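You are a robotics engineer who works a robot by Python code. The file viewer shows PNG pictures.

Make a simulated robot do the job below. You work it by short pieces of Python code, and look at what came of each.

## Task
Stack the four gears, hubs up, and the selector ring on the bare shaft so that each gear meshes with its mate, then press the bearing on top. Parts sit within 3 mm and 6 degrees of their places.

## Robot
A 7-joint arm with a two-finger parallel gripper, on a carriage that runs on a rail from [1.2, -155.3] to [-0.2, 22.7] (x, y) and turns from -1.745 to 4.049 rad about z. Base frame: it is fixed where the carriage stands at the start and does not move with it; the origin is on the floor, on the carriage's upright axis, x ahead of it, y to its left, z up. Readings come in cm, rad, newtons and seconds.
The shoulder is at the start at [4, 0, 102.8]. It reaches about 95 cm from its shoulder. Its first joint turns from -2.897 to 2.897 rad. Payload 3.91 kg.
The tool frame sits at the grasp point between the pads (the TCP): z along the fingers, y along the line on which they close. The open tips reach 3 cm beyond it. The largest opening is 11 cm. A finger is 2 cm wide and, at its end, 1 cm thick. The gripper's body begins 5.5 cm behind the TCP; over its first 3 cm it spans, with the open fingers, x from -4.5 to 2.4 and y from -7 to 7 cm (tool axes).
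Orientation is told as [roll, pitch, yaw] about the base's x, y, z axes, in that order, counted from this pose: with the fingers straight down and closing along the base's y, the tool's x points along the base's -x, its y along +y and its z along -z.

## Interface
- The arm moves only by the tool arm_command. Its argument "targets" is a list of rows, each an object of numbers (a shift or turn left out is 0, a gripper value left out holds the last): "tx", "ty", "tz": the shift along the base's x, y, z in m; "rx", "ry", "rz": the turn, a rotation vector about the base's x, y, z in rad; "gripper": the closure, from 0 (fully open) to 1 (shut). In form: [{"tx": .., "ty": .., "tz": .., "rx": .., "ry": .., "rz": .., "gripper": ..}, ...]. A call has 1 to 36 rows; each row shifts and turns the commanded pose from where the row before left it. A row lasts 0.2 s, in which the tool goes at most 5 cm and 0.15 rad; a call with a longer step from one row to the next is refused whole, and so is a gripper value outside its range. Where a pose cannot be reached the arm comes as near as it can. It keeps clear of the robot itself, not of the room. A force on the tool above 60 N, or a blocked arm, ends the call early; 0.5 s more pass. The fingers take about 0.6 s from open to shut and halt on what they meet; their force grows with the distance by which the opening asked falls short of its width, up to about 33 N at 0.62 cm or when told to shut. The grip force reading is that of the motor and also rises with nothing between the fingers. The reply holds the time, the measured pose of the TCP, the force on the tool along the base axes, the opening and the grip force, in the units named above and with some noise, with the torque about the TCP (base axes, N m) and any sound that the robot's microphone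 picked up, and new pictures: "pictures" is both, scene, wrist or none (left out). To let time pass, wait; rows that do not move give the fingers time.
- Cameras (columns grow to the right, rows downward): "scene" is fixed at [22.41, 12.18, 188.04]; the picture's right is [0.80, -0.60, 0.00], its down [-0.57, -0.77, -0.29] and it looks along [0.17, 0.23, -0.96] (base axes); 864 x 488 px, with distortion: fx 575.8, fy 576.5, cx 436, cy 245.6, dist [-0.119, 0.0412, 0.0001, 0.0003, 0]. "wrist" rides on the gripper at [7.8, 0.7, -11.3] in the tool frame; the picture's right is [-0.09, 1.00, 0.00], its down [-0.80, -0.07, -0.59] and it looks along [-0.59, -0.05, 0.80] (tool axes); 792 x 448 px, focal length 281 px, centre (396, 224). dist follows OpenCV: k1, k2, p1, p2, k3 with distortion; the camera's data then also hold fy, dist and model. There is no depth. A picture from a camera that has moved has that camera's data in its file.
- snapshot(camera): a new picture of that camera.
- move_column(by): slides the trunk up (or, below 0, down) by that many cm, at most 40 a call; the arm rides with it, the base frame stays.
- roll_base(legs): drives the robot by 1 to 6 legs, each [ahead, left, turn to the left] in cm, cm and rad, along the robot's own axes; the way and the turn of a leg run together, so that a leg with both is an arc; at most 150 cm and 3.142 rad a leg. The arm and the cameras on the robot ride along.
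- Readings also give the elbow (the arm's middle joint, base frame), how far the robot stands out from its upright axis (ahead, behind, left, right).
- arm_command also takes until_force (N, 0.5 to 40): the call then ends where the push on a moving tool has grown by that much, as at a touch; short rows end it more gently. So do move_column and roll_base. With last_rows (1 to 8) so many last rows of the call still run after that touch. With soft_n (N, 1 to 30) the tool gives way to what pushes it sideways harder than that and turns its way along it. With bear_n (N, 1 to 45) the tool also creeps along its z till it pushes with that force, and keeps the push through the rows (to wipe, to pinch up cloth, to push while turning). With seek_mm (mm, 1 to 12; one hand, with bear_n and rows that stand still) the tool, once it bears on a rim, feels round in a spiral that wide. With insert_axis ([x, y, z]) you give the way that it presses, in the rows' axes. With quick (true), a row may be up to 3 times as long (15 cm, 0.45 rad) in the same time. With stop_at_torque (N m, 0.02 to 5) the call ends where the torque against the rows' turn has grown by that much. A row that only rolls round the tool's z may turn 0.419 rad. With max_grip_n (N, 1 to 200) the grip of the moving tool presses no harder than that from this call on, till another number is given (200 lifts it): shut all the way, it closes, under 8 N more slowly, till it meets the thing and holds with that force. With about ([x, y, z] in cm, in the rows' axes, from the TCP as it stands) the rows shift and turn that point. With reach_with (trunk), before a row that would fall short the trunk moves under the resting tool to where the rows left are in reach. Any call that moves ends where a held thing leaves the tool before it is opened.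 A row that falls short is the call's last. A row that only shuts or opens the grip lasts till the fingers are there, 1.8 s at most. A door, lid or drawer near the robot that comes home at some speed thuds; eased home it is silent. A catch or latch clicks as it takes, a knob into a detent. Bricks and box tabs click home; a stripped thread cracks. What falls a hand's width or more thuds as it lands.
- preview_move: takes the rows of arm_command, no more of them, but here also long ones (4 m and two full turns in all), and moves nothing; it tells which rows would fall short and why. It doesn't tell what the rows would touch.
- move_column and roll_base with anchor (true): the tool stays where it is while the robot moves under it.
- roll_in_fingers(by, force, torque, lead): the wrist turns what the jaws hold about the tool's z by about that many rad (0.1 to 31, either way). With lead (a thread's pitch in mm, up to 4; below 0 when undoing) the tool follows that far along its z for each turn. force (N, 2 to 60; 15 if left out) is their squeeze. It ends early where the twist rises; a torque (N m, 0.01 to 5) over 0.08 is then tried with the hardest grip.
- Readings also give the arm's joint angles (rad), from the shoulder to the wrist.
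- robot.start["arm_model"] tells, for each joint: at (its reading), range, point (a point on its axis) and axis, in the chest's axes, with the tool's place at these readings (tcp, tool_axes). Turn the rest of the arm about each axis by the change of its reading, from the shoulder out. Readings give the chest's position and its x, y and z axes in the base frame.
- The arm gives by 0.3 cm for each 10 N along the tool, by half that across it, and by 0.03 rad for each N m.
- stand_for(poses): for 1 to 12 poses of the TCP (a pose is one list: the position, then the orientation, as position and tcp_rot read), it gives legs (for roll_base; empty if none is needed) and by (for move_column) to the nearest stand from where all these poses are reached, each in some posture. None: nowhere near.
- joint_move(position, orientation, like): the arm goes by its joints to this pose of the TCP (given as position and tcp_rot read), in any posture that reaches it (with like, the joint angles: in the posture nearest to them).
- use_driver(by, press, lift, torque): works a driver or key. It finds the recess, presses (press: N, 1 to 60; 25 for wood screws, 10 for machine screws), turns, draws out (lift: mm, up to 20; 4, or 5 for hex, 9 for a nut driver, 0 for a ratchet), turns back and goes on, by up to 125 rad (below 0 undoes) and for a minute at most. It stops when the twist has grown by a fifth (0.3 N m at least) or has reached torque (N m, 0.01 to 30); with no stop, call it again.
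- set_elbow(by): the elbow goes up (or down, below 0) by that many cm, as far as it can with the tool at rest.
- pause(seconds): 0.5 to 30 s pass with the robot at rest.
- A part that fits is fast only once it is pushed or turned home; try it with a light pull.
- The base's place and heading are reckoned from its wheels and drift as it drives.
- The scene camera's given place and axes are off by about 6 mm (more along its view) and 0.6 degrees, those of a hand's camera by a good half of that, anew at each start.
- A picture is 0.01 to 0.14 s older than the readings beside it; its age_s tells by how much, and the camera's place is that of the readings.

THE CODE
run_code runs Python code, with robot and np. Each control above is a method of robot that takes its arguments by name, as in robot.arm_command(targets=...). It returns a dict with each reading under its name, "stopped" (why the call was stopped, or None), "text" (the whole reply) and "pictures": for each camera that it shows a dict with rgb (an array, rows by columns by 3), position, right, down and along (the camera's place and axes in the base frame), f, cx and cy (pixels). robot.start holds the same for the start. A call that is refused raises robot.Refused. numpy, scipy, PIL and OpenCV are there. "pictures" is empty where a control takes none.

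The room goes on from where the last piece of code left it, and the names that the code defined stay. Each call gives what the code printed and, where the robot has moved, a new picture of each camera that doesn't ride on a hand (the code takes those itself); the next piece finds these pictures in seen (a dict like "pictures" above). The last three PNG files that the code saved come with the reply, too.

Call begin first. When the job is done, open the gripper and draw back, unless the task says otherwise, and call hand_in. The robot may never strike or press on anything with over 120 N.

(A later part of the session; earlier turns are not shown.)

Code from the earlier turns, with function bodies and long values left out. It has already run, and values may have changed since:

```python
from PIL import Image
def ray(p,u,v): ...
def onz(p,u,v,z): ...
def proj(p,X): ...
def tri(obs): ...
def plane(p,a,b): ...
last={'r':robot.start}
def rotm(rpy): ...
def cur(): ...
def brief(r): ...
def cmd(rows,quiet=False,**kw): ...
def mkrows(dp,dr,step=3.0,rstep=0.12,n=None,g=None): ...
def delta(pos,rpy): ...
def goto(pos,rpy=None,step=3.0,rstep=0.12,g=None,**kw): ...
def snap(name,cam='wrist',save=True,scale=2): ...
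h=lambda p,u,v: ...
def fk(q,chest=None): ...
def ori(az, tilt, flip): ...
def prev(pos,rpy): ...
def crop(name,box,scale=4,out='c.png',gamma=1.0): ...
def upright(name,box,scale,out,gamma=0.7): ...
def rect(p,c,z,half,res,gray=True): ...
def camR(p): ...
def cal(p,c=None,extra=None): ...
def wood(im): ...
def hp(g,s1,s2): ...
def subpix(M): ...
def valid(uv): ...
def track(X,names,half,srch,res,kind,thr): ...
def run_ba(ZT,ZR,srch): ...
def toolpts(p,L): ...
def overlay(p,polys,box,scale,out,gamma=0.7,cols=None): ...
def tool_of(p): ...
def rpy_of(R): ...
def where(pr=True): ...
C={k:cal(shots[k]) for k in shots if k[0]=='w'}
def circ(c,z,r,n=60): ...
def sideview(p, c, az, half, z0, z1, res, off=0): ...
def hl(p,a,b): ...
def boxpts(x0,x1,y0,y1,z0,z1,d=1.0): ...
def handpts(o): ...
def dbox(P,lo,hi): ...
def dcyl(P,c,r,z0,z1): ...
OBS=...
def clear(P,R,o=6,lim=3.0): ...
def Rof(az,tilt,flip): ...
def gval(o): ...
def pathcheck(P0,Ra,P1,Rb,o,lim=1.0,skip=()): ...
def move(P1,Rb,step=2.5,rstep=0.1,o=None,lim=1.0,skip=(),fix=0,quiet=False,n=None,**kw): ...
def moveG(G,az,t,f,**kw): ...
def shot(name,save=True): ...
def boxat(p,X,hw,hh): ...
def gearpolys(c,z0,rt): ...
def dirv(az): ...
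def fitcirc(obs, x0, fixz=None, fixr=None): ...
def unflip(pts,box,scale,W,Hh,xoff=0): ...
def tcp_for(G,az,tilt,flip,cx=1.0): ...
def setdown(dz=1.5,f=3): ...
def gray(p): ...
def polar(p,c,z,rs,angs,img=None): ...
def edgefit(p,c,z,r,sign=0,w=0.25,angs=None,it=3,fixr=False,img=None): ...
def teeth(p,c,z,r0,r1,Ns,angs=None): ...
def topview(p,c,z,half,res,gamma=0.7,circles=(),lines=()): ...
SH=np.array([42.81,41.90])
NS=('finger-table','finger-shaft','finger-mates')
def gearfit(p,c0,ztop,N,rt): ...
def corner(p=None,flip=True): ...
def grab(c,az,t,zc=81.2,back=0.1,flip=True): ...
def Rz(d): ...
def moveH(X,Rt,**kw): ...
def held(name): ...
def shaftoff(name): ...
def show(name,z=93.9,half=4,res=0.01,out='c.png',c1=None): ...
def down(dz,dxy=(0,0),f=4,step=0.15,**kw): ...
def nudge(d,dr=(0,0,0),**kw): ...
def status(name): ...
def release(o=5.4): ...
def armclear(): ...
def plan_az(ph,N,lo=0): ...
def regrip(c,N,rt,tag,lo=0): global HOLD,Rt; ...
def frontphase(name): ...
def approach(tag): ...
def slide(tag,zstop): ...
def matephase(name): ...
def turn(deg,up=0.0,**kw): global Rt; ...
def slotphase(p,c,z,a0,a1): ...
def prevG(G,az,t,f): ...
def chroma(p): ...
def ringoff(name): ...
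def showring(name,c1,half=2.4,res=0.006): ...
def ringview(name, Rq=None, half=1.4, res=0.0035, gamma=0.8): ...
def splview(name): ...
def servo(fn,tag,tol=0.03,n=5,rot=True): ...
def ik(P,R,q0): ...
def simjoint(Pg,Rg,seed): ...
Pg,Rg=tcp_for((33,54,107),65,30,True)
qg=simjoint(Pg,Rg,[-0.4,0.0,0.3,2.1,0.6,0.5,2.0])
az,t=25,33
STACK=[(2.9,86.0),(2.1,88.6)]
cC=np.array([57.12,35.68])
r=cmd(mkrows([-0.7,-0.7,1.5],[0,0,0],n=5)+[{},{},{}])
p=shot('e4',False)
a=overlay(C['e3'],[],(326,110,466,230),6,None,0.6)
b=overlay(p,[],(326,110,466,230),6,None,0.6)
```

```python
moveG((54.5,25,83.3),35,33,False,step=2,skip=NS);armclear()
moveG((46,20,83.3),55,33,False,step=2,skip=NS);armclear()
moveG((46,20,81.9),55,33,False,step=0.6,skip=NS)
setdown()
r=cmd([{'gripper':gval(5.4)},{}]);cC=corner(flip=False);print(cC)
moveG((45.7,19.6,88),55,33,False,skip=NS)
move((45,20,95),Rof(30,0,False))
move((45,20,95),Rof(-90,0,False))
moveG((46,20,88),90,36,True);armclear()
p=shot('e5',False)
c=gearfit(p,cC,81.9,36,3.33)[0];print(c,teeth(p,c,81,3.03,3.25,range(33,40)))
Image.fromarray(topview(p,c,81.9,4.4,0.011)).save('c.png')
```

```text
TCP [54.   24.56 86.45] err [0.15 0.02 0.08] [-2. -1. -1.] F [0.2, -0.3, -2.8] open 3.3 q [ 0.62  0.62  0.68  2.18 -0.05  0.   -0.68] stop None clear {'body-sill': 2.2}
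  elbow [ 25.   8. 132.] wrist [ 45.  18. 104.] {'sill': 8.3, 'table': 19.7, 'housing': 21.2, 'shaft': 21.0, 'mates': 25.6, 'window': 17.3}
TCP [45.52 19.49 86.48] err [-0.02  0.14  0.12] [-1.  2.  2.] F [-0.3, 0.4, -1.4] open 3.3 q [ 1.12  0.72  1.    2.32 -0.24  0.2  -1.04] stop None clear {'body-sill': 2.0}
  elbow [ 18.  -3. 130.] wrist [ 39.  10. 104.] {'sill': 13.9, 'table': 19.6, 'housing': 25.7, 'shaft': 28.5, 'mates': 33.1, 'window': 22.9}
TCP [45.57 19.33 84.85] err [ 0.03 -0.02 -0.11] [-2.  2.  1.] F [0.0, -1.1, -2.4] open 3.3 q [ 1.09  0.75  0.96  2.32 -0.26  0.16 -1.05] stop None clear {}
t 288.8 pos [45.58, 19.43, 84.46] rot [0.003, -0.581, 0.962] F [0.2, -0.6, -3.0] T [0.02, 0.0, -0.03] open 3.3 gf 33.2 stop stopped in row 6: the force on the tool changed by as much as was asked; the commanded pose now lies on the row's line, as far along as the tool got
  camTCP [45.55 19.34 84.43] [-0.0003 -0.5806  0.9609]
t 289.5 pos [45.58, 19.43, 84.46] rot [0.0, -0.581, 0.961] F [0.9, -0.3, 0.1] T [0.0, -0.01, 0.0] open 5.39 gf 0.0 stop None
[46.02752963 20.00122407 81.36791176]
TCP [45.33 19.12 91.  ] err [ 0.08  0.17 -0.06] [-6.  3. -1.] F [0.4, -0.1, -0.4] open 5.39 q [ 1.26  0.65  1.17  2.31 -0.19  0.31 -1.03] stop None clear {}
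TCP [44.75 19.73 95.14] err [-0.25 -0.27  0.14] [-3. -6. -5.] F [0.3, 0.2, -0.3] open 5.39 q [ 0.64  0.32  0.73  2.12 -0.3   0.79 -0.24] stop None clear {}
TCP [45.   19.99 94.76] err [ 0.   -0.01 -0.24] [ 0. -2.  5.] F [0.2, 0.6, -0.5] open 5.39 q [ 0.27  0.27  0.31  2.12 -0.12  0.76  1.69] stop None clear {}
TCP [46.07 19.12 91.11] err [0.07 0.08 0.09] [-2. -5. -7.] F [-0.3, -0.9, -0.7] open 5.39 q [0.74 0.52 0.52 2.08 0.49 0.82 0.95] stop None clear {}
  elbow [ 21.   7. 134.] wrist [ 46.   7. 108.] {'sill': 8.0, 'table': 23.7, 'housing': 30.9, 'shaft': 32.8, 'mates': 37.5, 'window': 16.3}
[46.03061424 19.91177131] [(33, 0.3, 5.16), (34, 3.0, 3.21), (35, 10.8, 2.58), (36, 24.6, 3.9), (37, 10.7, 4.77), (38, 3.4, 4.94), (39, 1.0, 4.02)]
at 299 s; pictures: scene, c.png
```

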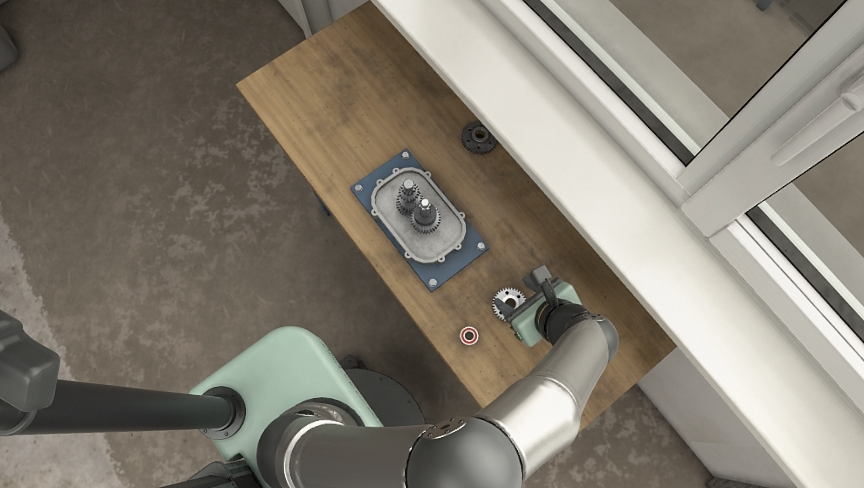

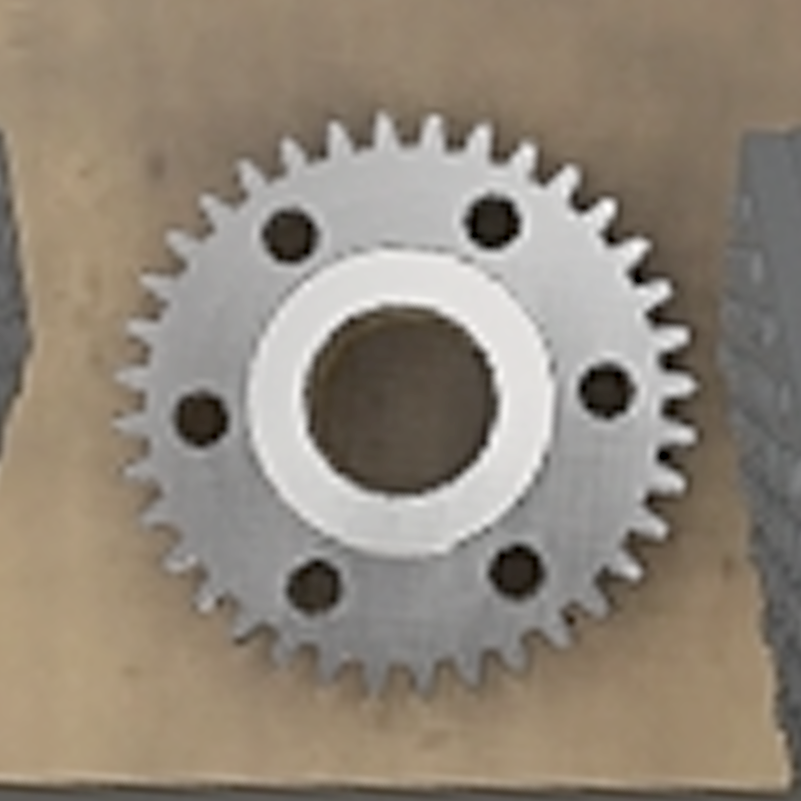

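```python
regrip(c,36,3.33,'f',lo=-5)
print(frontphase('f2'),frontphase('f3'))
_,D=plan_az(frontphase('f3')[0][2],36,-5);Rt=Rz(D)@held('f3')[1];print(D)
moveH((44.5,27,98.5),Rt);armclear()
moveH((*SH,98.5),Rt);armclear()
approach('f4');print(frontphase('f4'),'want',(90+180/36)%(360/36),matephase('f4'))
```

```text
[46.03108465 19.91161513] 1.0678361639050364 0.00788305195632466 [(35, 11.0, 2.59), (36, 25.3, 3.9), (37, 10.9, 4.78)]
az 88.9 1.0999999999999996
TCP [45.82 18.84 85.96] err [-0.19 -0.02 -0.05] [-1. -2. -7.] F [0.0, -0.1, 0.2] open 5.03 q [0.74 0.64 0.52 2.1  0.48 0.7  0.9 ] stop None clear {}
[46.00808741 19.84542454] 1.0704145812748502 0.006252027664556792 [(35, 6.4, 1.2), (36, 16.9, 3.79), (37, 5.0, 6.17)]
  elbow [ 24.   4. 132.] wrist [ 45.   7. 103.] {'sill': 7.8, 'table': 18.6, 'housing': 27.4, 'shaft': 31.4, 'mates': 36.0, 'window': 16.8}
TCP [45.92 18.88 84.49] err [-0.07  0.09  0.03] [ 1. -2.  3.] F [0.7, 0.9, 0.1] open 5.03 q [0.73 0.68 0.51 2.09 0.48 0.68 0.89] stop None clear {}
corner [45.94 19.84 81.48] want [46.01 19.75 81.2 ]
corner [46.09 19.75 81.19] [-0.3, -0.1, 0.3]
[-0.4, 1.0, -0.2]
t 304.7 pos [46.01, 18.93, 84.12] rot [0.001, 0.628, -1.585] F [0.0, -0.7, -0.4] T [-0.03, 0.05, 0.01] open 3.33 gf 33.1 stop None
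mean [0.06, -0.01, 0.05] corner [46.14 19.74 81.28]
[46.1059635  19.89444561] 1.0811255523331647 0.006660681368563459 [(35, 7.3, 1.74), (36, 11.5, 3.78), (37, 7.0, 5.39)]
[-0.51377424 -0.04136034  2.58581648]
turn 1.2200000000000006
t 306.4 pos [45.89, 18.91, 87.11] rot [0.003, 0.626, -1.586] F [-0.3, 0.0, -2.7] T [-0.03, -0.02, -0.02] open 3.33 gf 32.9 stop None
[0.07, -0.15, -2.03]
[46.02225737 19.92682702 84.59688056] (array([46.02130597, 19.92833091]), np.float64(1.0833992618637076), 0.0065551262077321315, [(35, 8.5, 1.88), (36, 6.7, 3.67), (37, 7.9, 5.68)])
((36, 26.4, 3.72), (36, 5.9, 3.88)) ((36, 19.6, 3.8), (36, 8.0, 9.41))
1.2000000000000002
TCP [ 44.68  25.91 101.  ] err [0.14 0.01 0.11] [-4.  4.  3.] F [0.5, 1.0, -1.7] open 3.33 q [0.69 0.27 0.62 2.09 0.57 0.98 1.12] stop None clear {}
  elbow [ 15.  13. 139.] wrist [ 45.  14. 118.] {'sill': 14.7, 'table': 33.6, 'housing': 35.6, 'shaft': 32.1, 'mates': 36.2, 'window': 17.4}
TCP [ 42.64  40.78 100.8 ] err [-0.22 -0.02 -0.09] [ 0. -1. -7.] F [-0.2, 0.0, -2.6] open 3.33 q [0.46 0.26 0.76 2.14 0.65 0.74 1.37] stop None clear {}
  elbow [ 16.  17. 139.] wrist [ 43.  29. 117.] {'sill': 16.0, 'table': 33.4, 'housing': 31.0, 'shaft': 22.6, 'mates': 25.7, 'window': 19.4}
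TCP [42.74 40.76 98.92] err [-0.11 -0.04  0.03] [ 0. -0.  1.] F [0.1, 0.8, -2.2] open 3.33 q [0.44 0.31 0.76 2.15 0.65 0.69 1.34] stop None clear {}
f4 gear [42.7  41.86 96.53] shaft-gear [ 0.04  -0.025] r 0.625 0.011 bore shift [ 0.004 -0.001] 1.089 tilt [ 0.5 -0.5  1.3]
t 313.7 pos [42.73, 40.98, 97.42] rot [0.002, 0.63, -1.562] F [0.0, 0.4, -1.5] T [-0.05, 0.0, 0.03] open 3.33 gf 33.5 stop None
f4 gear [42.95 41.99 94.99] shaft-gear [-0.017 -0.073] r 0.626 0.009 bore shift [ 0.003 -0.   ] 1.089 tilt [ 1.8 -0.4  3.1]
f4 gear [42.83 41.87 95.06] shaft-gear [-0.069  0.055] r 0.63 0.01 bore shift [0.001 0.004] 1.088 tilt [ 3.2 -0.9  2.4]
f4 gear [42.74 41.95 95.09] shaft-gear [ 0.017 -0.057] r 0.63 0.011 bore shift [ 0.003 -0.   ] 1.09 tilt [ 0.8 -1.1  6. ]
f4 gear [42.92 41.96 95.11] shaft-gear [-0.062 -0.01 ] r 0.631 0.01 bore shift [0.001 0.002] 1.088 tilt [ 1.2 -0.1  3.8]
f4 gear [42.92 41.96 95.11] shaft-gear [-0.062 -0.011] r 0.63 0.01 bore shift [0.004 0.001] 1.084 tilt [ 1.2 -0.1  3.8]
((36, 18.6, 5.23), (36, 12.6, 0.69)) want 5.0 [array([42.82 , 46.857]), (24, 3.1, -5.47), (19, 2.5, 4.06), (14, 5.5, 8.15)]
at 317 s; pictures: scene, c.png
```

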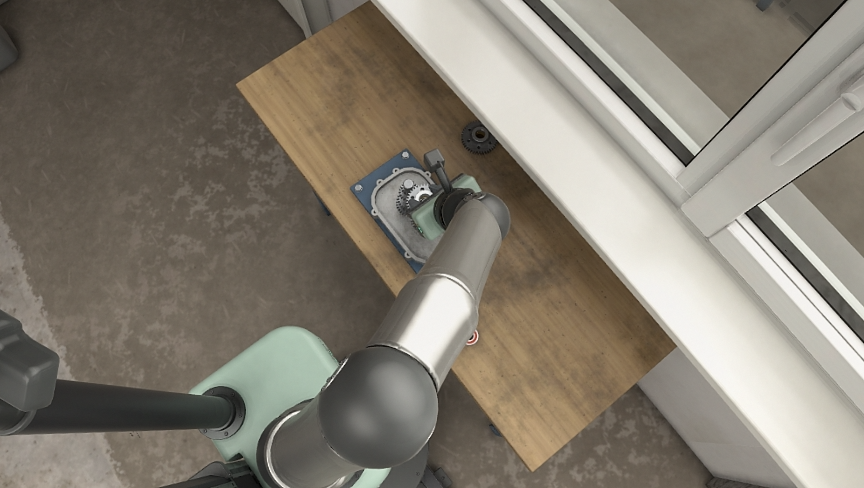

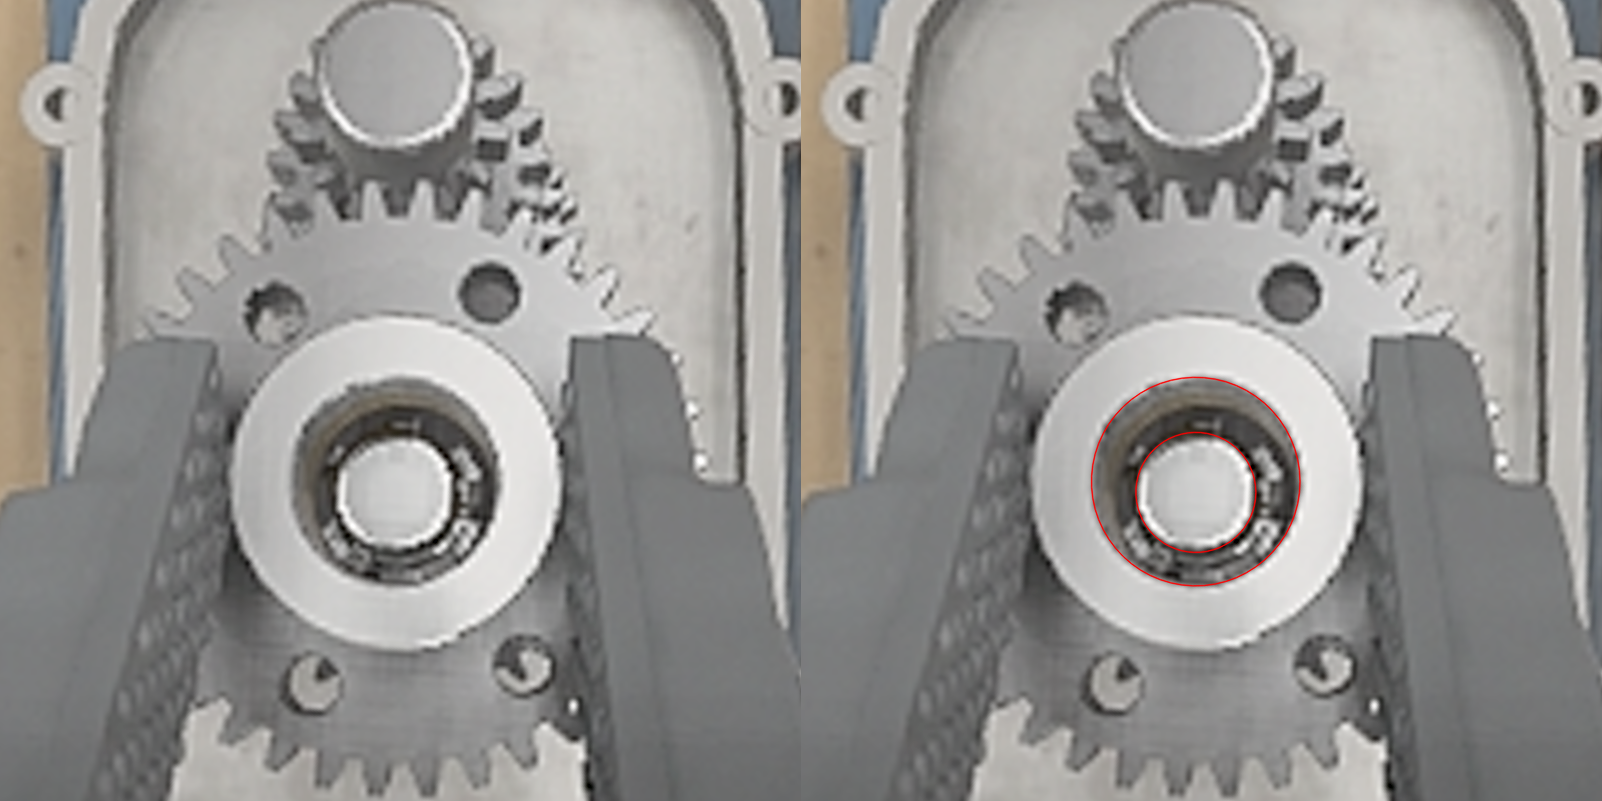

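```python
r=down(1.5,step=0.1)
if not r['stopped']: slide('f5',91.9)
else: d,X,c1,r1=shaftoff('f5')
print(frontphase('f5'),matephase('r11'))
show('f5',z=89.6,half=4.4,res=0.011)
```

```text
t 320.1 pos [42.76, 40.83, 95.92] rot [0.001, 0.63, -1.56] F [-1.1, 0.4, -2.7] T [0.01, 0.01, 0.02] open 3.33 gf 33.2 stop None
f5 top [42.86 42.02 93.6 ] F [-1.25, 0.62, -2.31] T [0.01, 0.03, 0.0] bore shift [0.    0.005] tilt [1.8 0.5 3.7]
t 322.8 pos [42.79, 40.94, 94.39] rot [0.001, 0.629, -1.561] F [1.0, -0.4, -1.8] T [-0.03, 0.04, 0.02] open 3.33 gf 33.2 stop stopped in row 7: the force on the tool changed by as much as was asked; the commanded pose now lies on the row's line, as far along as the tool got
f5 top [42.82 41.85 91.95] F [1.27, 1.58, -2.04] T [0.05, -0.02, -0.03] bore shift [0.003 0.009] tilt [ 3.2 -2.8  1.9]
((36, 24.1, 5.13), (36, 18.2, 0.67)) [array([42.848, 46.827]), (24, 9.5, -0.68), (19, 11.5, -0.28), (14, 8.7, 0.79)]
at 324 s; pictures: scene, c.png
```

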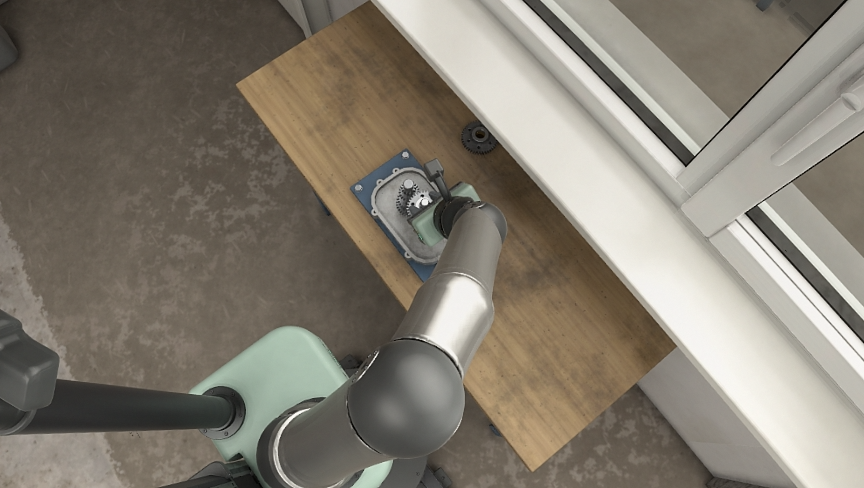

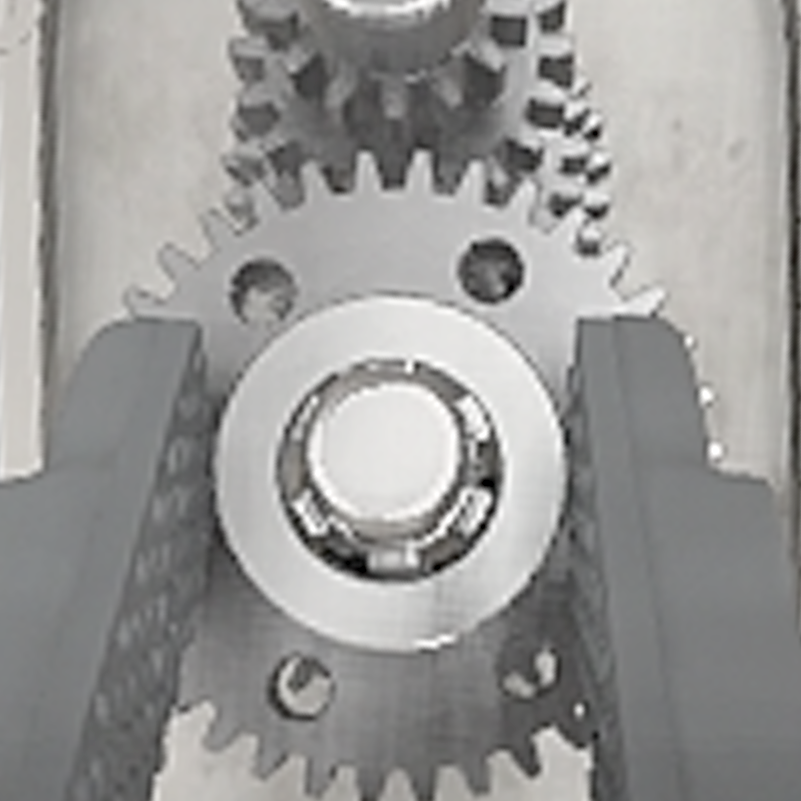

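```python
r=down(2.0,(0.02,0.03),step=0.1,f=4)
X,F=status('f6');print(frontphase('f6'))
Image.fromarray(np.hstack([topview(C['f6'],(42.8,45),89.55,2.4,0.006,.8),topview(C['f6'],(42.8,43),89.55,4.8,0.012,0.8)])).save('c.png')
```

```text
t 328.0 pos [42.79, 40.9, 92.71] rot [0.004, 0.627, -1.56] F [0.3, -0.8, -2.1] T [-0.07, -0.01, -0.01] open 3.33 gf 33.5 stop stopped in row 20: the force on the tool changed by as much as was asked; the commanded pose now lies on the row's line, as far along as the tool got
f6 top [42.8  41.98 90.39] F [-0.06, 1.77, -1.4] T [0.04, 0.0, 0.03] bore shift [ 0.004 -0.009] tilt [ 4.6 -0.9  3.9]
((36, 23.4, 5.4), (36, 15.9, 0.77))
at 329 s; pictures: scene, c.png
```

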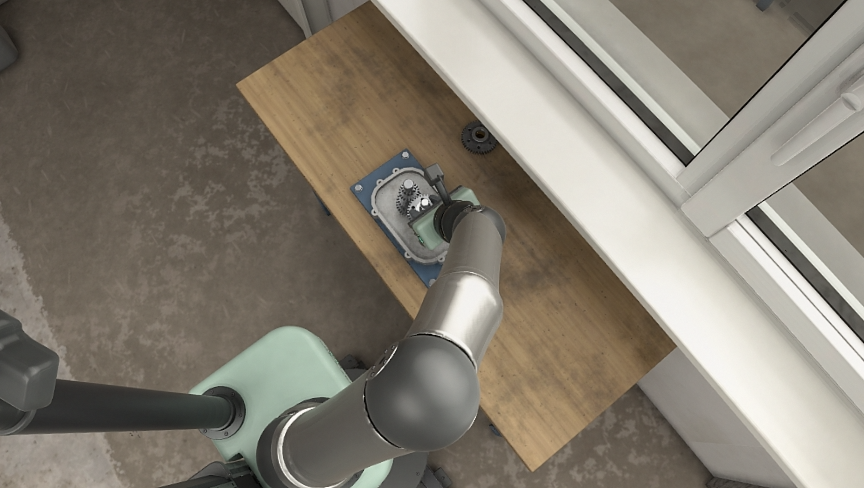

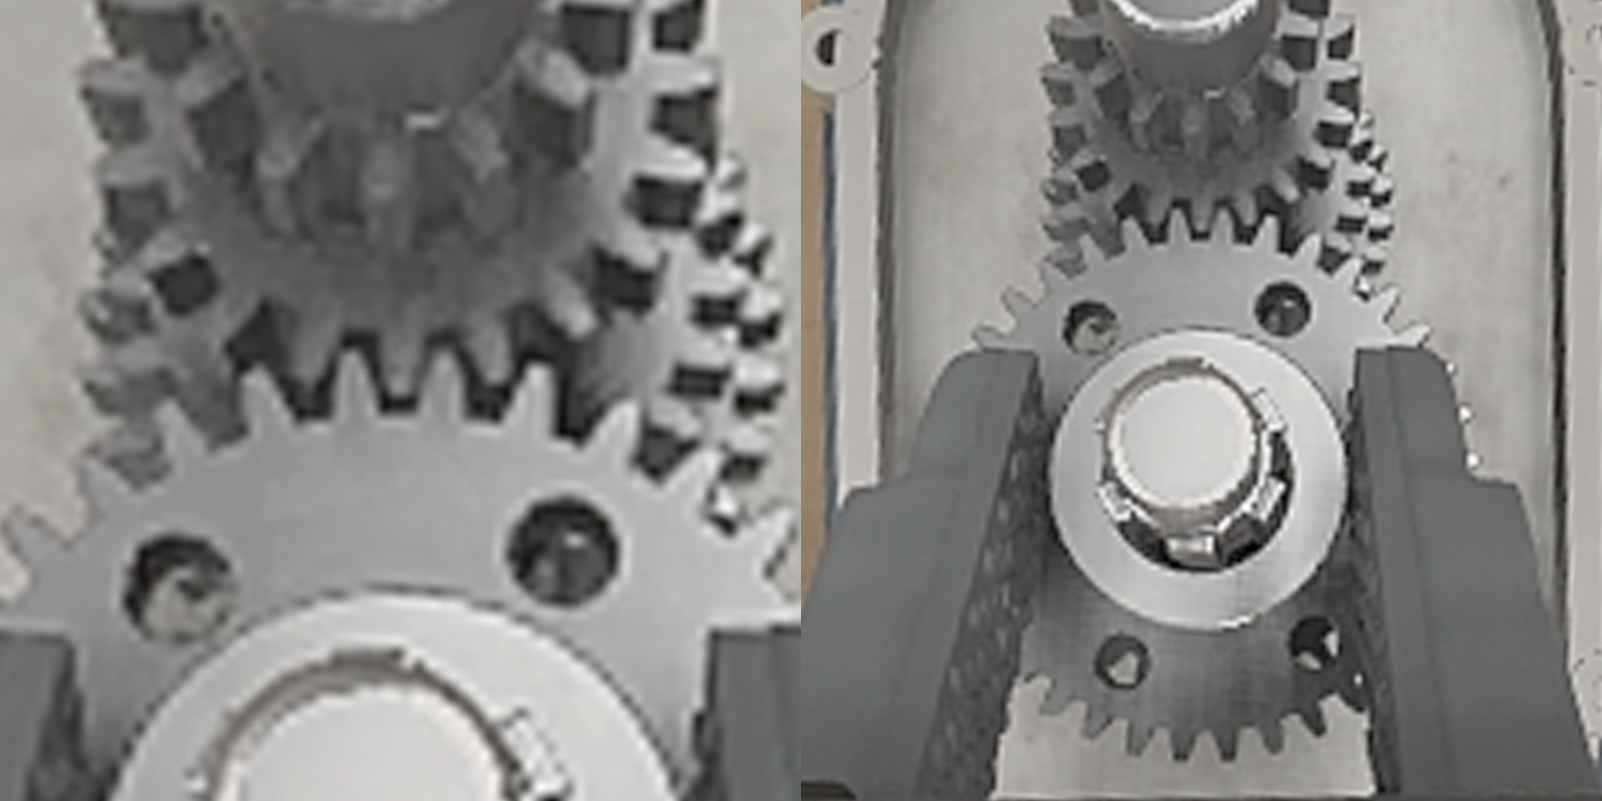

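```python
release()
STACK=[(2.9,86.0),(3.35,89.6),(1.75,90.5)]
P,R,_=where(False)
move(P+[0,-1,6],R,skip=NS)
move((43,44,106),Rof(-90,0,False))
move((45,60,103),Rof(-15,0,False));armclear()
az,t=-20,44
moveG((53,59,92),az,t,False);armclear()
moveG((59.5,52.6,84.2),az,t,False,step=1.2,until_force=5);armclear()
p=shot('g1')
print(edgefit(p,(63.5,50.76),82.0,1.7,0,w=0.4))
```

```text
t 329.6 pos [42.81, 40.87, 92.68] rot [0.003, 0.632, -1.561] F [-0.3, 0.7, 0.4] T [0.01, 0.04, 0.01] open 5.43 gf 0.0 stop None
t 330.9 pos [42.76, 40.32, 94.14] rot [0.003, 0.632, -1.561] F [0.9, -0.7, 0.2] T [-0.01, 0.01, -0.02] open 5.43 gf 0.0 stop None
TCP [42.75 36.35 99.1 ] err [-0.2  -0.02 -0.13] [ 1. -0. -0.] F [-0.3, -0.2, 0.4] open 5.43 q [0.53 0.28 0.72 2.17 0.66 0.77 1.23] stop None clear {}
TCP [ 42.94  35.23 105.29] err [ 0.19 -0.13  0.19] [-2. -0.  1.] F [-0.2, 0.5, -0.4] open 5.43 q [0.57 0.14 0.7  2.1  0.67 0.96 1.29] stop None clear {}
TCP [ 43.12  43.9  105.93] err [ 0.12 -0.1  -0.07] [-6. -1. -1.] F [0.6, -1.2, 0.5] open 5.43 q [ 0.02  0.27  0.68  1.81 -0.2   1.12  2.3 ] stop None clear {}
TCP [ 44.62  60.03 102.98] err [-0.38  0.03 -0.02] [-2.  2. -0.] F [0.2, -0.4, 0.4] open 5.43 q [-0.22  0.69  0.89  1.43 -0.54  1.28  1.42] stop None clear {}
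  elbow [ 29.  29. 131.] wrist [ 45.  60. 123.] {'sill': 19.4, 'table': 39.5, 'housing': 37.1, 'shaft': 28.5, 'mates': 28.3, 'window': 17.3}
TCP [51.86 59.42 94.71] err [ 0.15 -0.04 -0.15] [3. 1. 5.] F [-0.6, 0.6, -0.4] open 5.43 q [-0.59  0.72  0.46  1.62 -1.29  1.08  2.07] stop None clear {}
  elbow [ 26.  37. 129.] wrist [ 38.  64. 109.] {'sill': 15.5, 'table': 25.4, 'housing': 24.2, 'shaft': 21.8, 'mates': 19.4, 'window': 23.6}
TCP [58.26 53.09 87.08] err [0.05 0.02 0.03] [ 3.  1. -7.] F [0.3, -0.4, -0.2] open 5.43 q [-0.48  0.84  0.38  1.64 -1.45  0.92  2.15] stop None clear {'body-sill': 1.6}
  elbow [ 30.  35. 126.] wrist [ 45.  58. 102.] {'sill': 8.1, 'table': 17.8, 'housing': 15.3, 'shaft': 12.4, 'mates': 9.5, 'window': 17.2}
(array([63.60918882, 50.6182322 ]), np.float64(1.7294875927278544), 0.020845276736633167)
at 346 s; pictures: scene, g1.png
```

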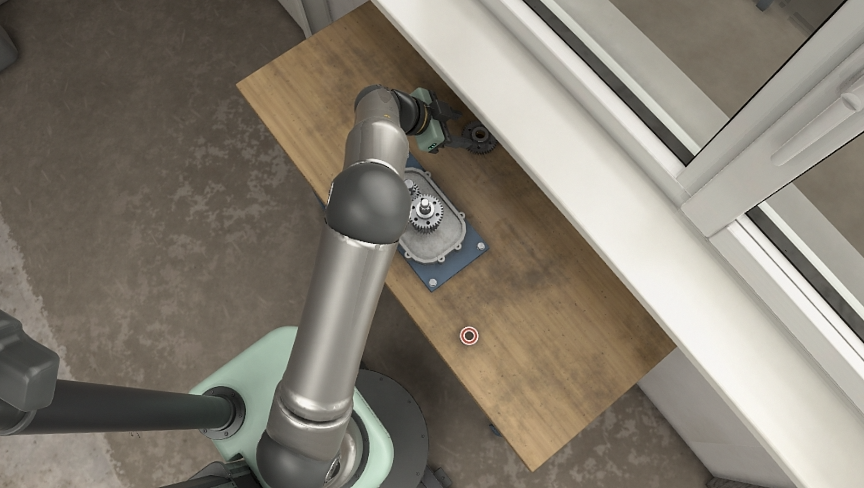

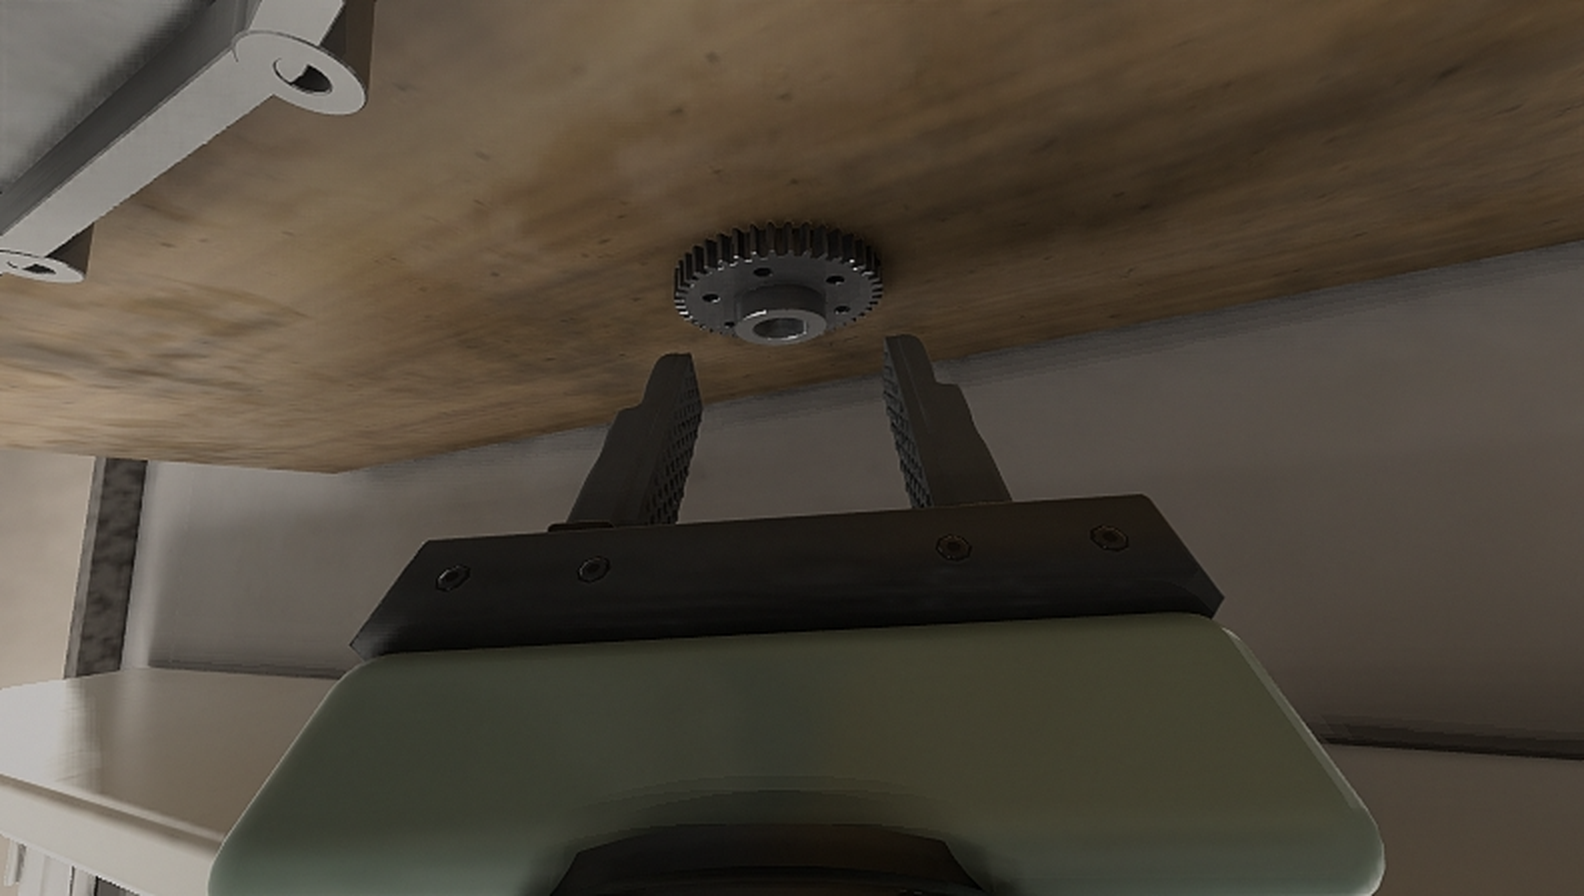

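```python
cD=np.array([63.5,50.72])
moveG(np.r_[cD,82.2]-0.8*dirv(az),az,t,False,step=0.7,skip=NS,until_force=4);armclear()
p=shot('g2',False);print(edgefit(p,cD,82.0,1.7,0,w=0.3))
grab(cD,az,t,zc=81.22,back=0.0,flip=False);armclear()
p=shot('g3',False)
r=cmd(mkrows([-1.8,1.0,1.3],[0,0,0],n=5)+[{},{},{}]);print(r.get('mean force'))
p=shot('g4',False)
a=overlay(C['g3'],[],(326,110,466,230),6,None,0.6);b=overlay(p,[],(326,110,466,230),6,None,0.6)
Image.fromarray(np.hstack([b,a])[::-1,::-1]).save('c.png')
```

```text
TCP [61.44 51.36 85.02] err [-0.03 -0.1  -0.03] [4. 1. 3.] F [0.2, 0.4, -1.1] open 5.43 q [-0.45  0.89  0.34  1.59 -1.48  0.87  2.13] stop None clear {'body-sill': 1.9}
  elbow [ 32.  35. 124.] wrist [ 48.  56. 100.] {'sill': 5.2, 'table': 15.7, 'housing': 13.0, 'shaft': 10.0, 'mates': 7.4, 'window': 14.5}
(array([63.77698069, 50.66873922]), np.float64(1.7066003953480888), 0.019492073327114667)
TCP [62.21 51.25 84.3 ] err [-0.    0.06 -0.02] [-10.   2.   1.] F [-0.7, 0.7, 0.4] open 5.43 q [-0.45  0.92  0.34  1.56 -1.49  0.87  2.11] stop None clear {'cam-housing': 2.7, 'wrist-sill': 3.0}
corner [63.49 50.76 81.45] want [63.5  50.72 81.22]
corner [63.58 50.71 81.23] [0.3, 0.5, 0.9]
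[0.1, -0.3, 0.1]
t 351.8 pos [62.12, 51.37, 84.0] rot [-0.011, -0.77, -0.338] F [-1.5, 0.3, 0.4] T [0.07, -0.01, -0.02] open 3.37 gf 32.8 stop None
mean [-0.54, -0.27, 0.0] corner [63.55 50.69 81.23]
  elbow [ 32.  35. 123.] wrist [49. 56. 99.] {'sill': 4.5, 'table': 14.7, 'housing': 12.0, 'shaft': 9.4, 'mates': 6.9, 'window': 13.9}
t 353.5 pos [60.18, 52.28, 85.44] rot [-0.011, -0.769, -0.339] F [-0.9, -0.3, -3.4] T [0.01, 0.03, -0.02] open 3.37 gf 32.2 stop None
[-0.17, -0.06, -3.23]
at 354 s; pictures: scene, c.png
```

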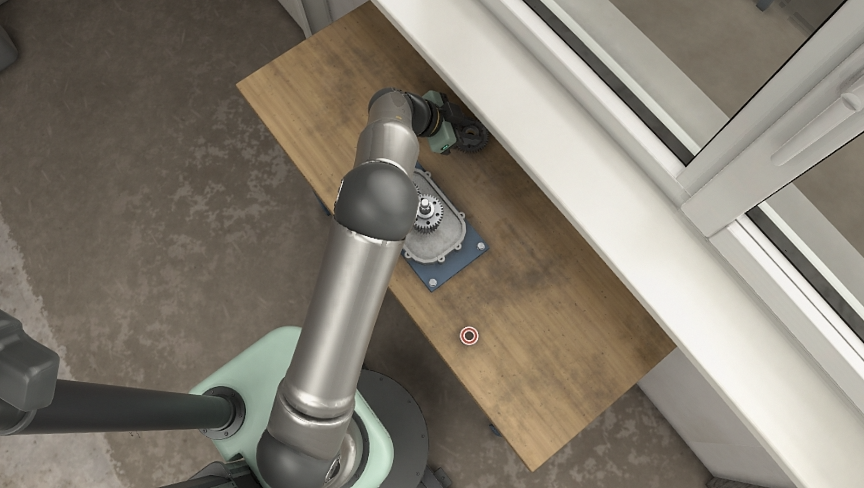

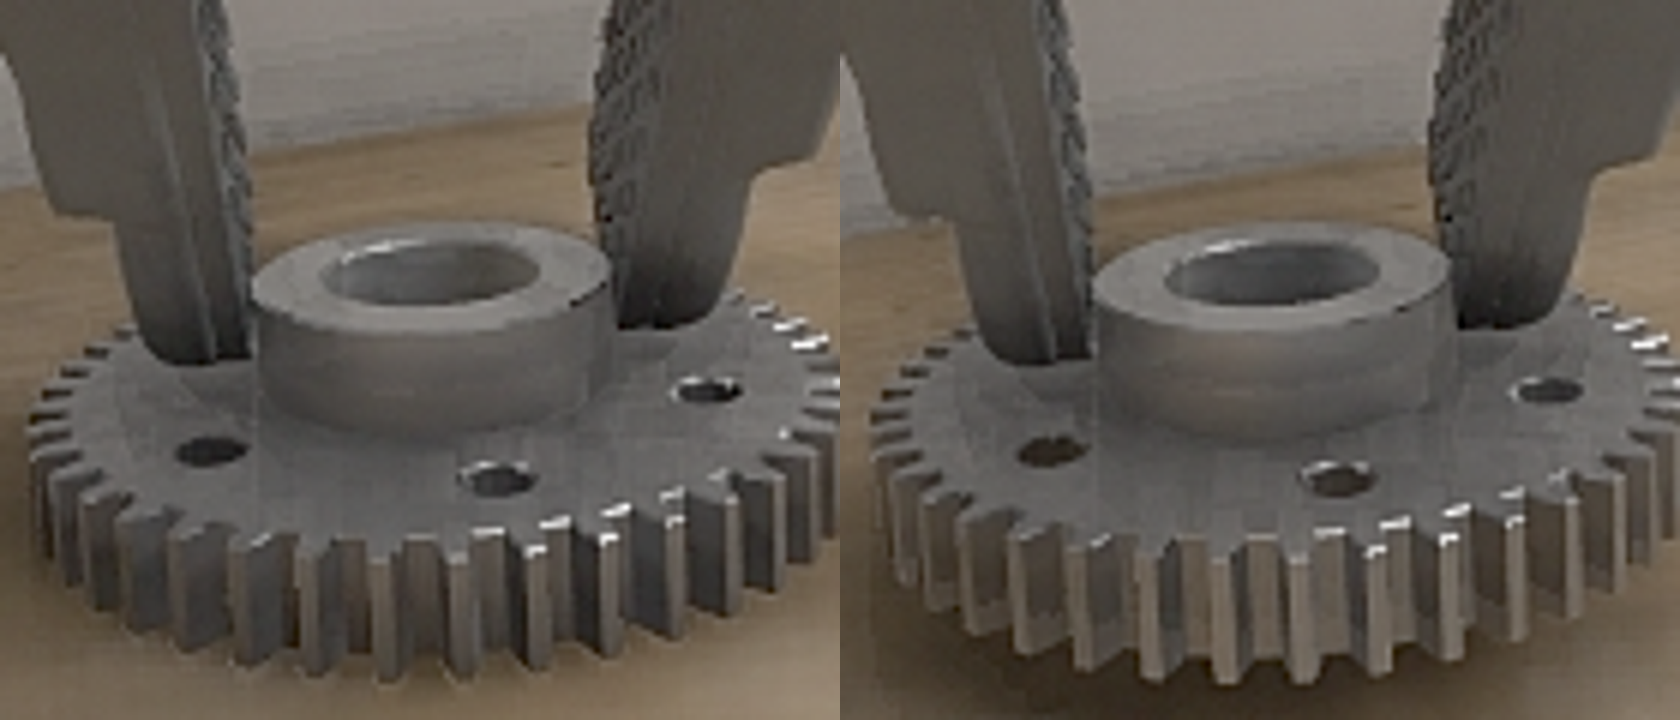

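```python
moveG((57,61,83.5),-10,44,False,step=1.8,skip=NS);armclear()
moveG((46,71,83.5),0,44,False,step=2,skip=NS);armclear()
moveG((46,71,81.8),0,44,False,step=0.6,skip=NS)
setdown(f=4)
r=cmd([{'gripper':gval(5.4)},{}]);cD=corner(flip=False);print(cD)
moveG((45.5,71,89),0,44,False,skip=NS)
move((45,68,97),Rof(0,0,False));armclear()
move((45,68,97),Rof(-90,0,False));armclear()
moveG((46,70.8,88),88,36,True);armclear()
p=shot('g5',False)
c=gearfit(p,cD,81.9,41,3.76)[0];print(c,teeth(p,c,81,3.46,3.68,range(38,45)))
Image.fromarray(topview(p,c,81.9,4.8,0.012)).save('c.png')
```

```text
TCP [55.68 61.48 86.42] err [0.03 0.24 0.07] [ 5. -1. -2.] F [0.9, 0.0, -3.1] open 3.37 q [-0.59  0.89  0.41  1.56 -1.49  0.91  2.08] stop None clear {}
  elbow [ 29.  39. 124.] wrist [ 42.  64. 101.] {'sill': 11.4, 'table': 17.1, 'housing': 16.2, 'shaft': 15.8, 'mates': 12.9, 'window': 20.5}
TCP [44.66 70.9  86.1 ] err [ 0.03 -0.1  -0.25] [-3. -2. -1.] F [0.4, -0.9, -4.2] open 3.37 q [-0.78  0.9   0.47  1.57 -1.51  0.98  2.12] stop None clear {}
  elbow [ 25.  44. 124.] wrist [ 30.  71. 101.] {'sill': 22.8, 'table': 16.9, 'housing': 19.6, 'shaft': 23.0, 'mates': 20.6, 'window': 31.9}
TCP [44.55 71.14 84.78] err [-0.08  0.14  0.12] [3. 5. 0.] F [-0.6, -0.4, -2.9] open 3.37 q [-0.78  0.93  0.46  1.57 -1.52  0.97  2.14] stop None clear {}
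t 360.4 pos [44.35, 71.07, 83.98] rot [-0.004, -0.765, 0.005] F [0.1, -1.0, -2.6] T [0.0, 0.03, 0.06] open 3.34 gf 32.3 stop stopped in row 9: the force on the tool changed by as much as was asked; the commanded pose now lies on the row's line, as far along as the tool got
  camTCP [44.64 71.11 83.97] [-0.0027 -0.7648  0.0046]
t 361.2 pos [44.36, 71.07, 83.98] rot [-0.002, -0.765, 0.003] F [0.9, -0.9, 0.6] T [0.0, 0.04, -0.03] open 5.43 gf 0.1 stop None
[46.00873386 71.1072503  81.12329821]
TCP [44.13 70.85 92.05] err [-0.   -0.15  0.2 ] [ 5. -1.  3.] F [-0.3, 0.7, 0.2] open 5.43 q [-0.76  0.8   0.5   1.59 -1.42  1.    2.03] stop None clear {}
TCP [45.03 67.96 97.03] err [ 0.03 -0.04  0.03] [-5.  2.  1.] F [-0.1, 0.3, 0.5] open 5.43 q [-0.41  0.92  0.88  1.22 -0.68  1.31  1.26] stop None clear {}
  elbow [ 32.  35. 124.] wrist [ 45.  68. 117.] {'sill': 14.4, 'table': 33.5, 'housing': 32.4, 'shaft': 23.8, 'mates': 23.6, 'window': 17.0}
TCP [44.98 67.95 96.87] err [-0.02 -0.05 -0.13] [-3. -4. -4.] F [0.2, -1.0, 0.5] open 5.43 q [-0.54  0.82  0.58  1.22 -0.45  1.23  2.7 ] stop None clear {}
  elbow [ 28.  37. 126.] wrist [ 45.  68. 117.] {'sill': 14.4, 'table': 33.5, 'housing': 32.8, 'shaft': 25.6, 'mates': 24.9, 'window': 17.0}
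TCP [45.9  70.02 91.3 ] err [-0.07  0.17  0.29] [ 0.  2. -0.] F [-0.6, 0.7, 0.3] open 5.43 q [-0.21  0.87  0.8   1.62 -0.29  0.4   2.51] stop None clear {}
  elbow [ 33.  29. 126.] wrist [ 45.  58. 108.] {'sill': 8.2, 'table': 23.7, 'housing': 21.2, 'shaft': 15.5, 'mates': 13.9, 'window': 16.5}
[45.76003575 71.05335063] [(38, 1.2, 0.59), (39, 0.9, 8.26), (40, 3.2, 6.63), (41, 9.1, 6.49), (42, 22.1, 6.9), (43, 9.8, 7.43), (44, 3.5, 7.42)]
at 370 s; pictures: scene, c.png
```

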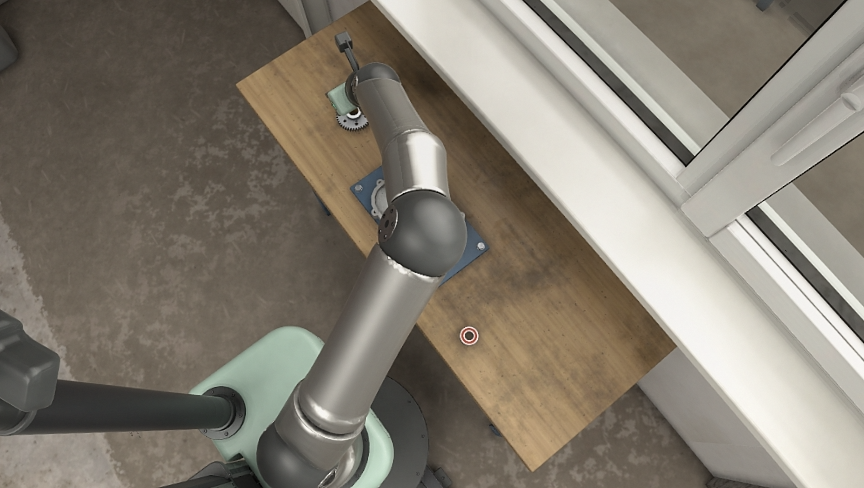

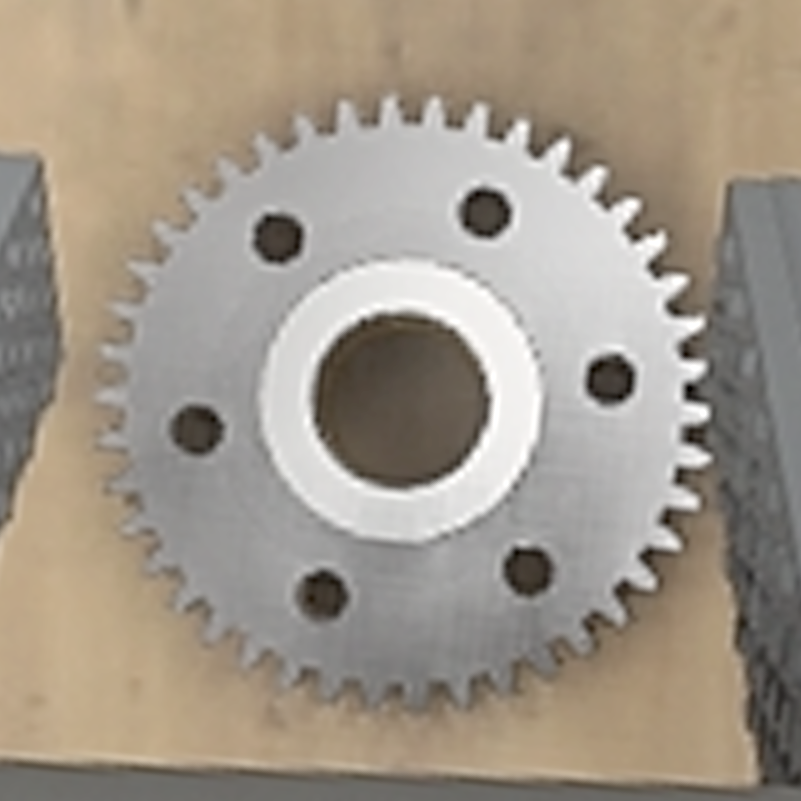

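```python
regrip(c,42,3.85,'h',lo=-4)
print(frontphase('h2'),frontphase('h3'))
_,D=plan_az(frontphase('h3')[0][2],42,-4.3);Rt=Rz(D)@held('h3')[1];print(D)
moveH((44.5,69,99),Rt);armclear()
moveH((*SH,98.7),Rt);armclear()
moveH((*SH,96.6),Rt,step=0.6,fix=1)
d,X,c1,r1=servo(shaftoff,'h4',0.08)
down(X[2]-95.3,step=0.2)
d,X,c1,r1=servo(shaftoff,'h4',0.04)
show('h4',c1=c1,half=4.8,res=0.012)
print(frontphase('h4'),'want',(90+180/42)%(360/42))
```

```text
[45.76067879 71.05307858] 1.073014373366206 0.007138549486630064 [(41, 11.5, 6.46), (42, 23.6, 6.91), (43, 12.3, 7.47)]
az 88.33857142857141 1.66142857142858
TCP [45.85 69.73 86.14] err [ 0.12 -0.26  0.13] [-2.  3.  1.] F [-0.5, 0.1, 0.2] open 5.05 q [-0.22  0.95  0.76  1.63 -0.34  0.32  2.5 ] stop None clear {}
[45.8313169  70.96257112] 1.0775446673184461 0.006666998580306727 [(41, 5.2, 5.52), (42, 10.9, 6.76), (43, 4.4, 7.89)]
  elbow [ 35.  30. 123.] wrist [ 46.  58. 103.] {'sill': 7.5, 'table': 18.7, 'housing': 16.2, 'shaft': 11.7, 'mates': 9.7, 'window': 16.5}
TCP [45.68 69.89 84.46] err [-0.13 -0.02 -0.  ] [ 6. -3.  1.] F [-0.3, 0.5, -0.5] open 5.05 q [-0.24  0.97  0.74  1.64 -0.34  0.28  2.49] stop None clear {}
corner [45.71 70.86 81.45] want [45.83 70.86 81.2 ]
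corner [45.79 70.84 81.13] [-1.0, 0.6, 0.2]
[-0.7, 0.1, 0.1]
t 376.4 pos [45.66, 70.07, 84.22] rot [0.005, 0.634, -1.595] F [-1.2, 1.5, -0.8] T [0.02, 0.01, -0.01] open 3.32 gf 33.2 stop None
mean [-0.35, 0.18, -0.04] corner [45.77 70.84 81.13]
[45.73728478 70.94047068] 1.07806471949884 0.0037902609116871044 [(41, 8.1, 5.83), (42, 11.9, 6.96), (43, 8.5, 7.89)]
[-0.46265735 -0.03670403  2.44420989]
turn 1.61142857142858
t 378.1 pos [45.75, 70.1, 87.08] rot [0.005, 0.634, -1.595] F [0.0, -0.3, -3.5] T [-0.07, -0.01, 0.01] open 3.32 gf 32.6 stop None
[-0.23, 0.14, -3.05]
[45.95991978 71.12758584 84.8683884 ] (array([45.95847482, 71.1306544 ]), np.float64(1.0787060815483263), 0.003137831174614414, [(41, 8.4, 5.89), (42, 6.1, 6.88), (43, 8.2, 7.88)])
((42, 20.4, 6.88), (42, 2.9, 6.76)) ((42, 13.2, 6.89), (42, 9.2, 2.88))
1.6814285714285804
TCP [ 44.42  67.97 101.48] err [-0.12  0.04  0.23] [-6. -2. -3.] F [-0.7, -0.6, -3.5] open 3.32 q [-0.08  0.71  0.96  1.63 -0.23  0.57  2.5 ] stop None clear {}
  elbow [ 30.  25. 130.] wrist [ 44.  56. 118.] {'sill': 15.1, 'table': 33.9, 'housing': 31.2, 'shaft': 23.1, 'mates': 22.2, 'window': 17.6}
TCP [ 43.07  40.68 100.74] err [ 0.22 -0.15 -0.21] [ 8. -2. -3.] F [-0.5, 0.4, -2.8] open 3.32 q [ 0.9   0.67  1.43  2.13 -0.14  0.61  2.07] stop None clear {}
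  elbow [ 22.   3. 132.] wrist [ 43.  28. 117.] {'sill': 15.5, 'table': 33.1, 'housing': 30.7, 'shaft': 22.5, 'mates': 25.7, 'window': 19.1}
TCP [42.85 40.81 98.83] err [ 0.01 -0.01 -0.02] [-1.  4. -6.] F [-0.5, -0.4, -3.3] open 3.32 q [ 0.86  0.68  1.38  2.15 -0.15  0.57  2.07] stop None clear {}
h4 gear [42.81 41.88 96.58] shaft-gear [-0.014  0.013] r 0.627 0.009 bore shift [ 0.002 -0.001] 1.083 tilt [-1.2  3.8 -5.6]
h4 gear [42.69 41.96 96.56] shaft-gear [ 0.047 -0.028] r 0.621 0.011 bore shift [0.002 0.002] 1.08 tilt [ 0.2 -1.   2.6]
t 386.9 pos [42.84, 40.98, 97.56] rot [0.004, 0.634, -1.565] F [0.1, 0.1, -3.0] T [-0.02, 0.04, -0.04] open 3.32 gf 33.0 stop None
h4 gear [42.72 42.   95.39] shaft-gear [-0.    -0.063] r 0.632 0.01 bore shift [0.002 0.002] 1.083 tilt [ 1.5 -1.   1.3]
h4 gear [42.74 41.98 95.23] shaft-gear [0.057 0.001] r 0.624 0.009 bore shift [0.003 0.   ] 1.084 tilt [0.6 0.6 0.1]
h4 gear [42.74 41.98 95.23] shaft-gear [ 0.06  -0.001] r 0.624 0.01 bore shift [0.002 0.001] 1.083 tilt [0.6 0.7 0.3]
h4 gear [42.88 41.98 95.46] shaft-gear [-0.036  0.018] r 0.633 0.01 bore shift [0.003 0.003] 1.084 tilt [0.8 0.4 1.6]
h4 gear [42.87 41.98 95.45] shaft-gear [-0.028  0.012] r 0.632 0.01 bore shift [0.004 0.   ] 1.084 tilt [0.9 0.4 1.7]
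((42, 18.4, 0.27), (42, 17.6, 4.62)) want 8.881784197001252e-15
at 390 s; pictures: scene, c.png
```

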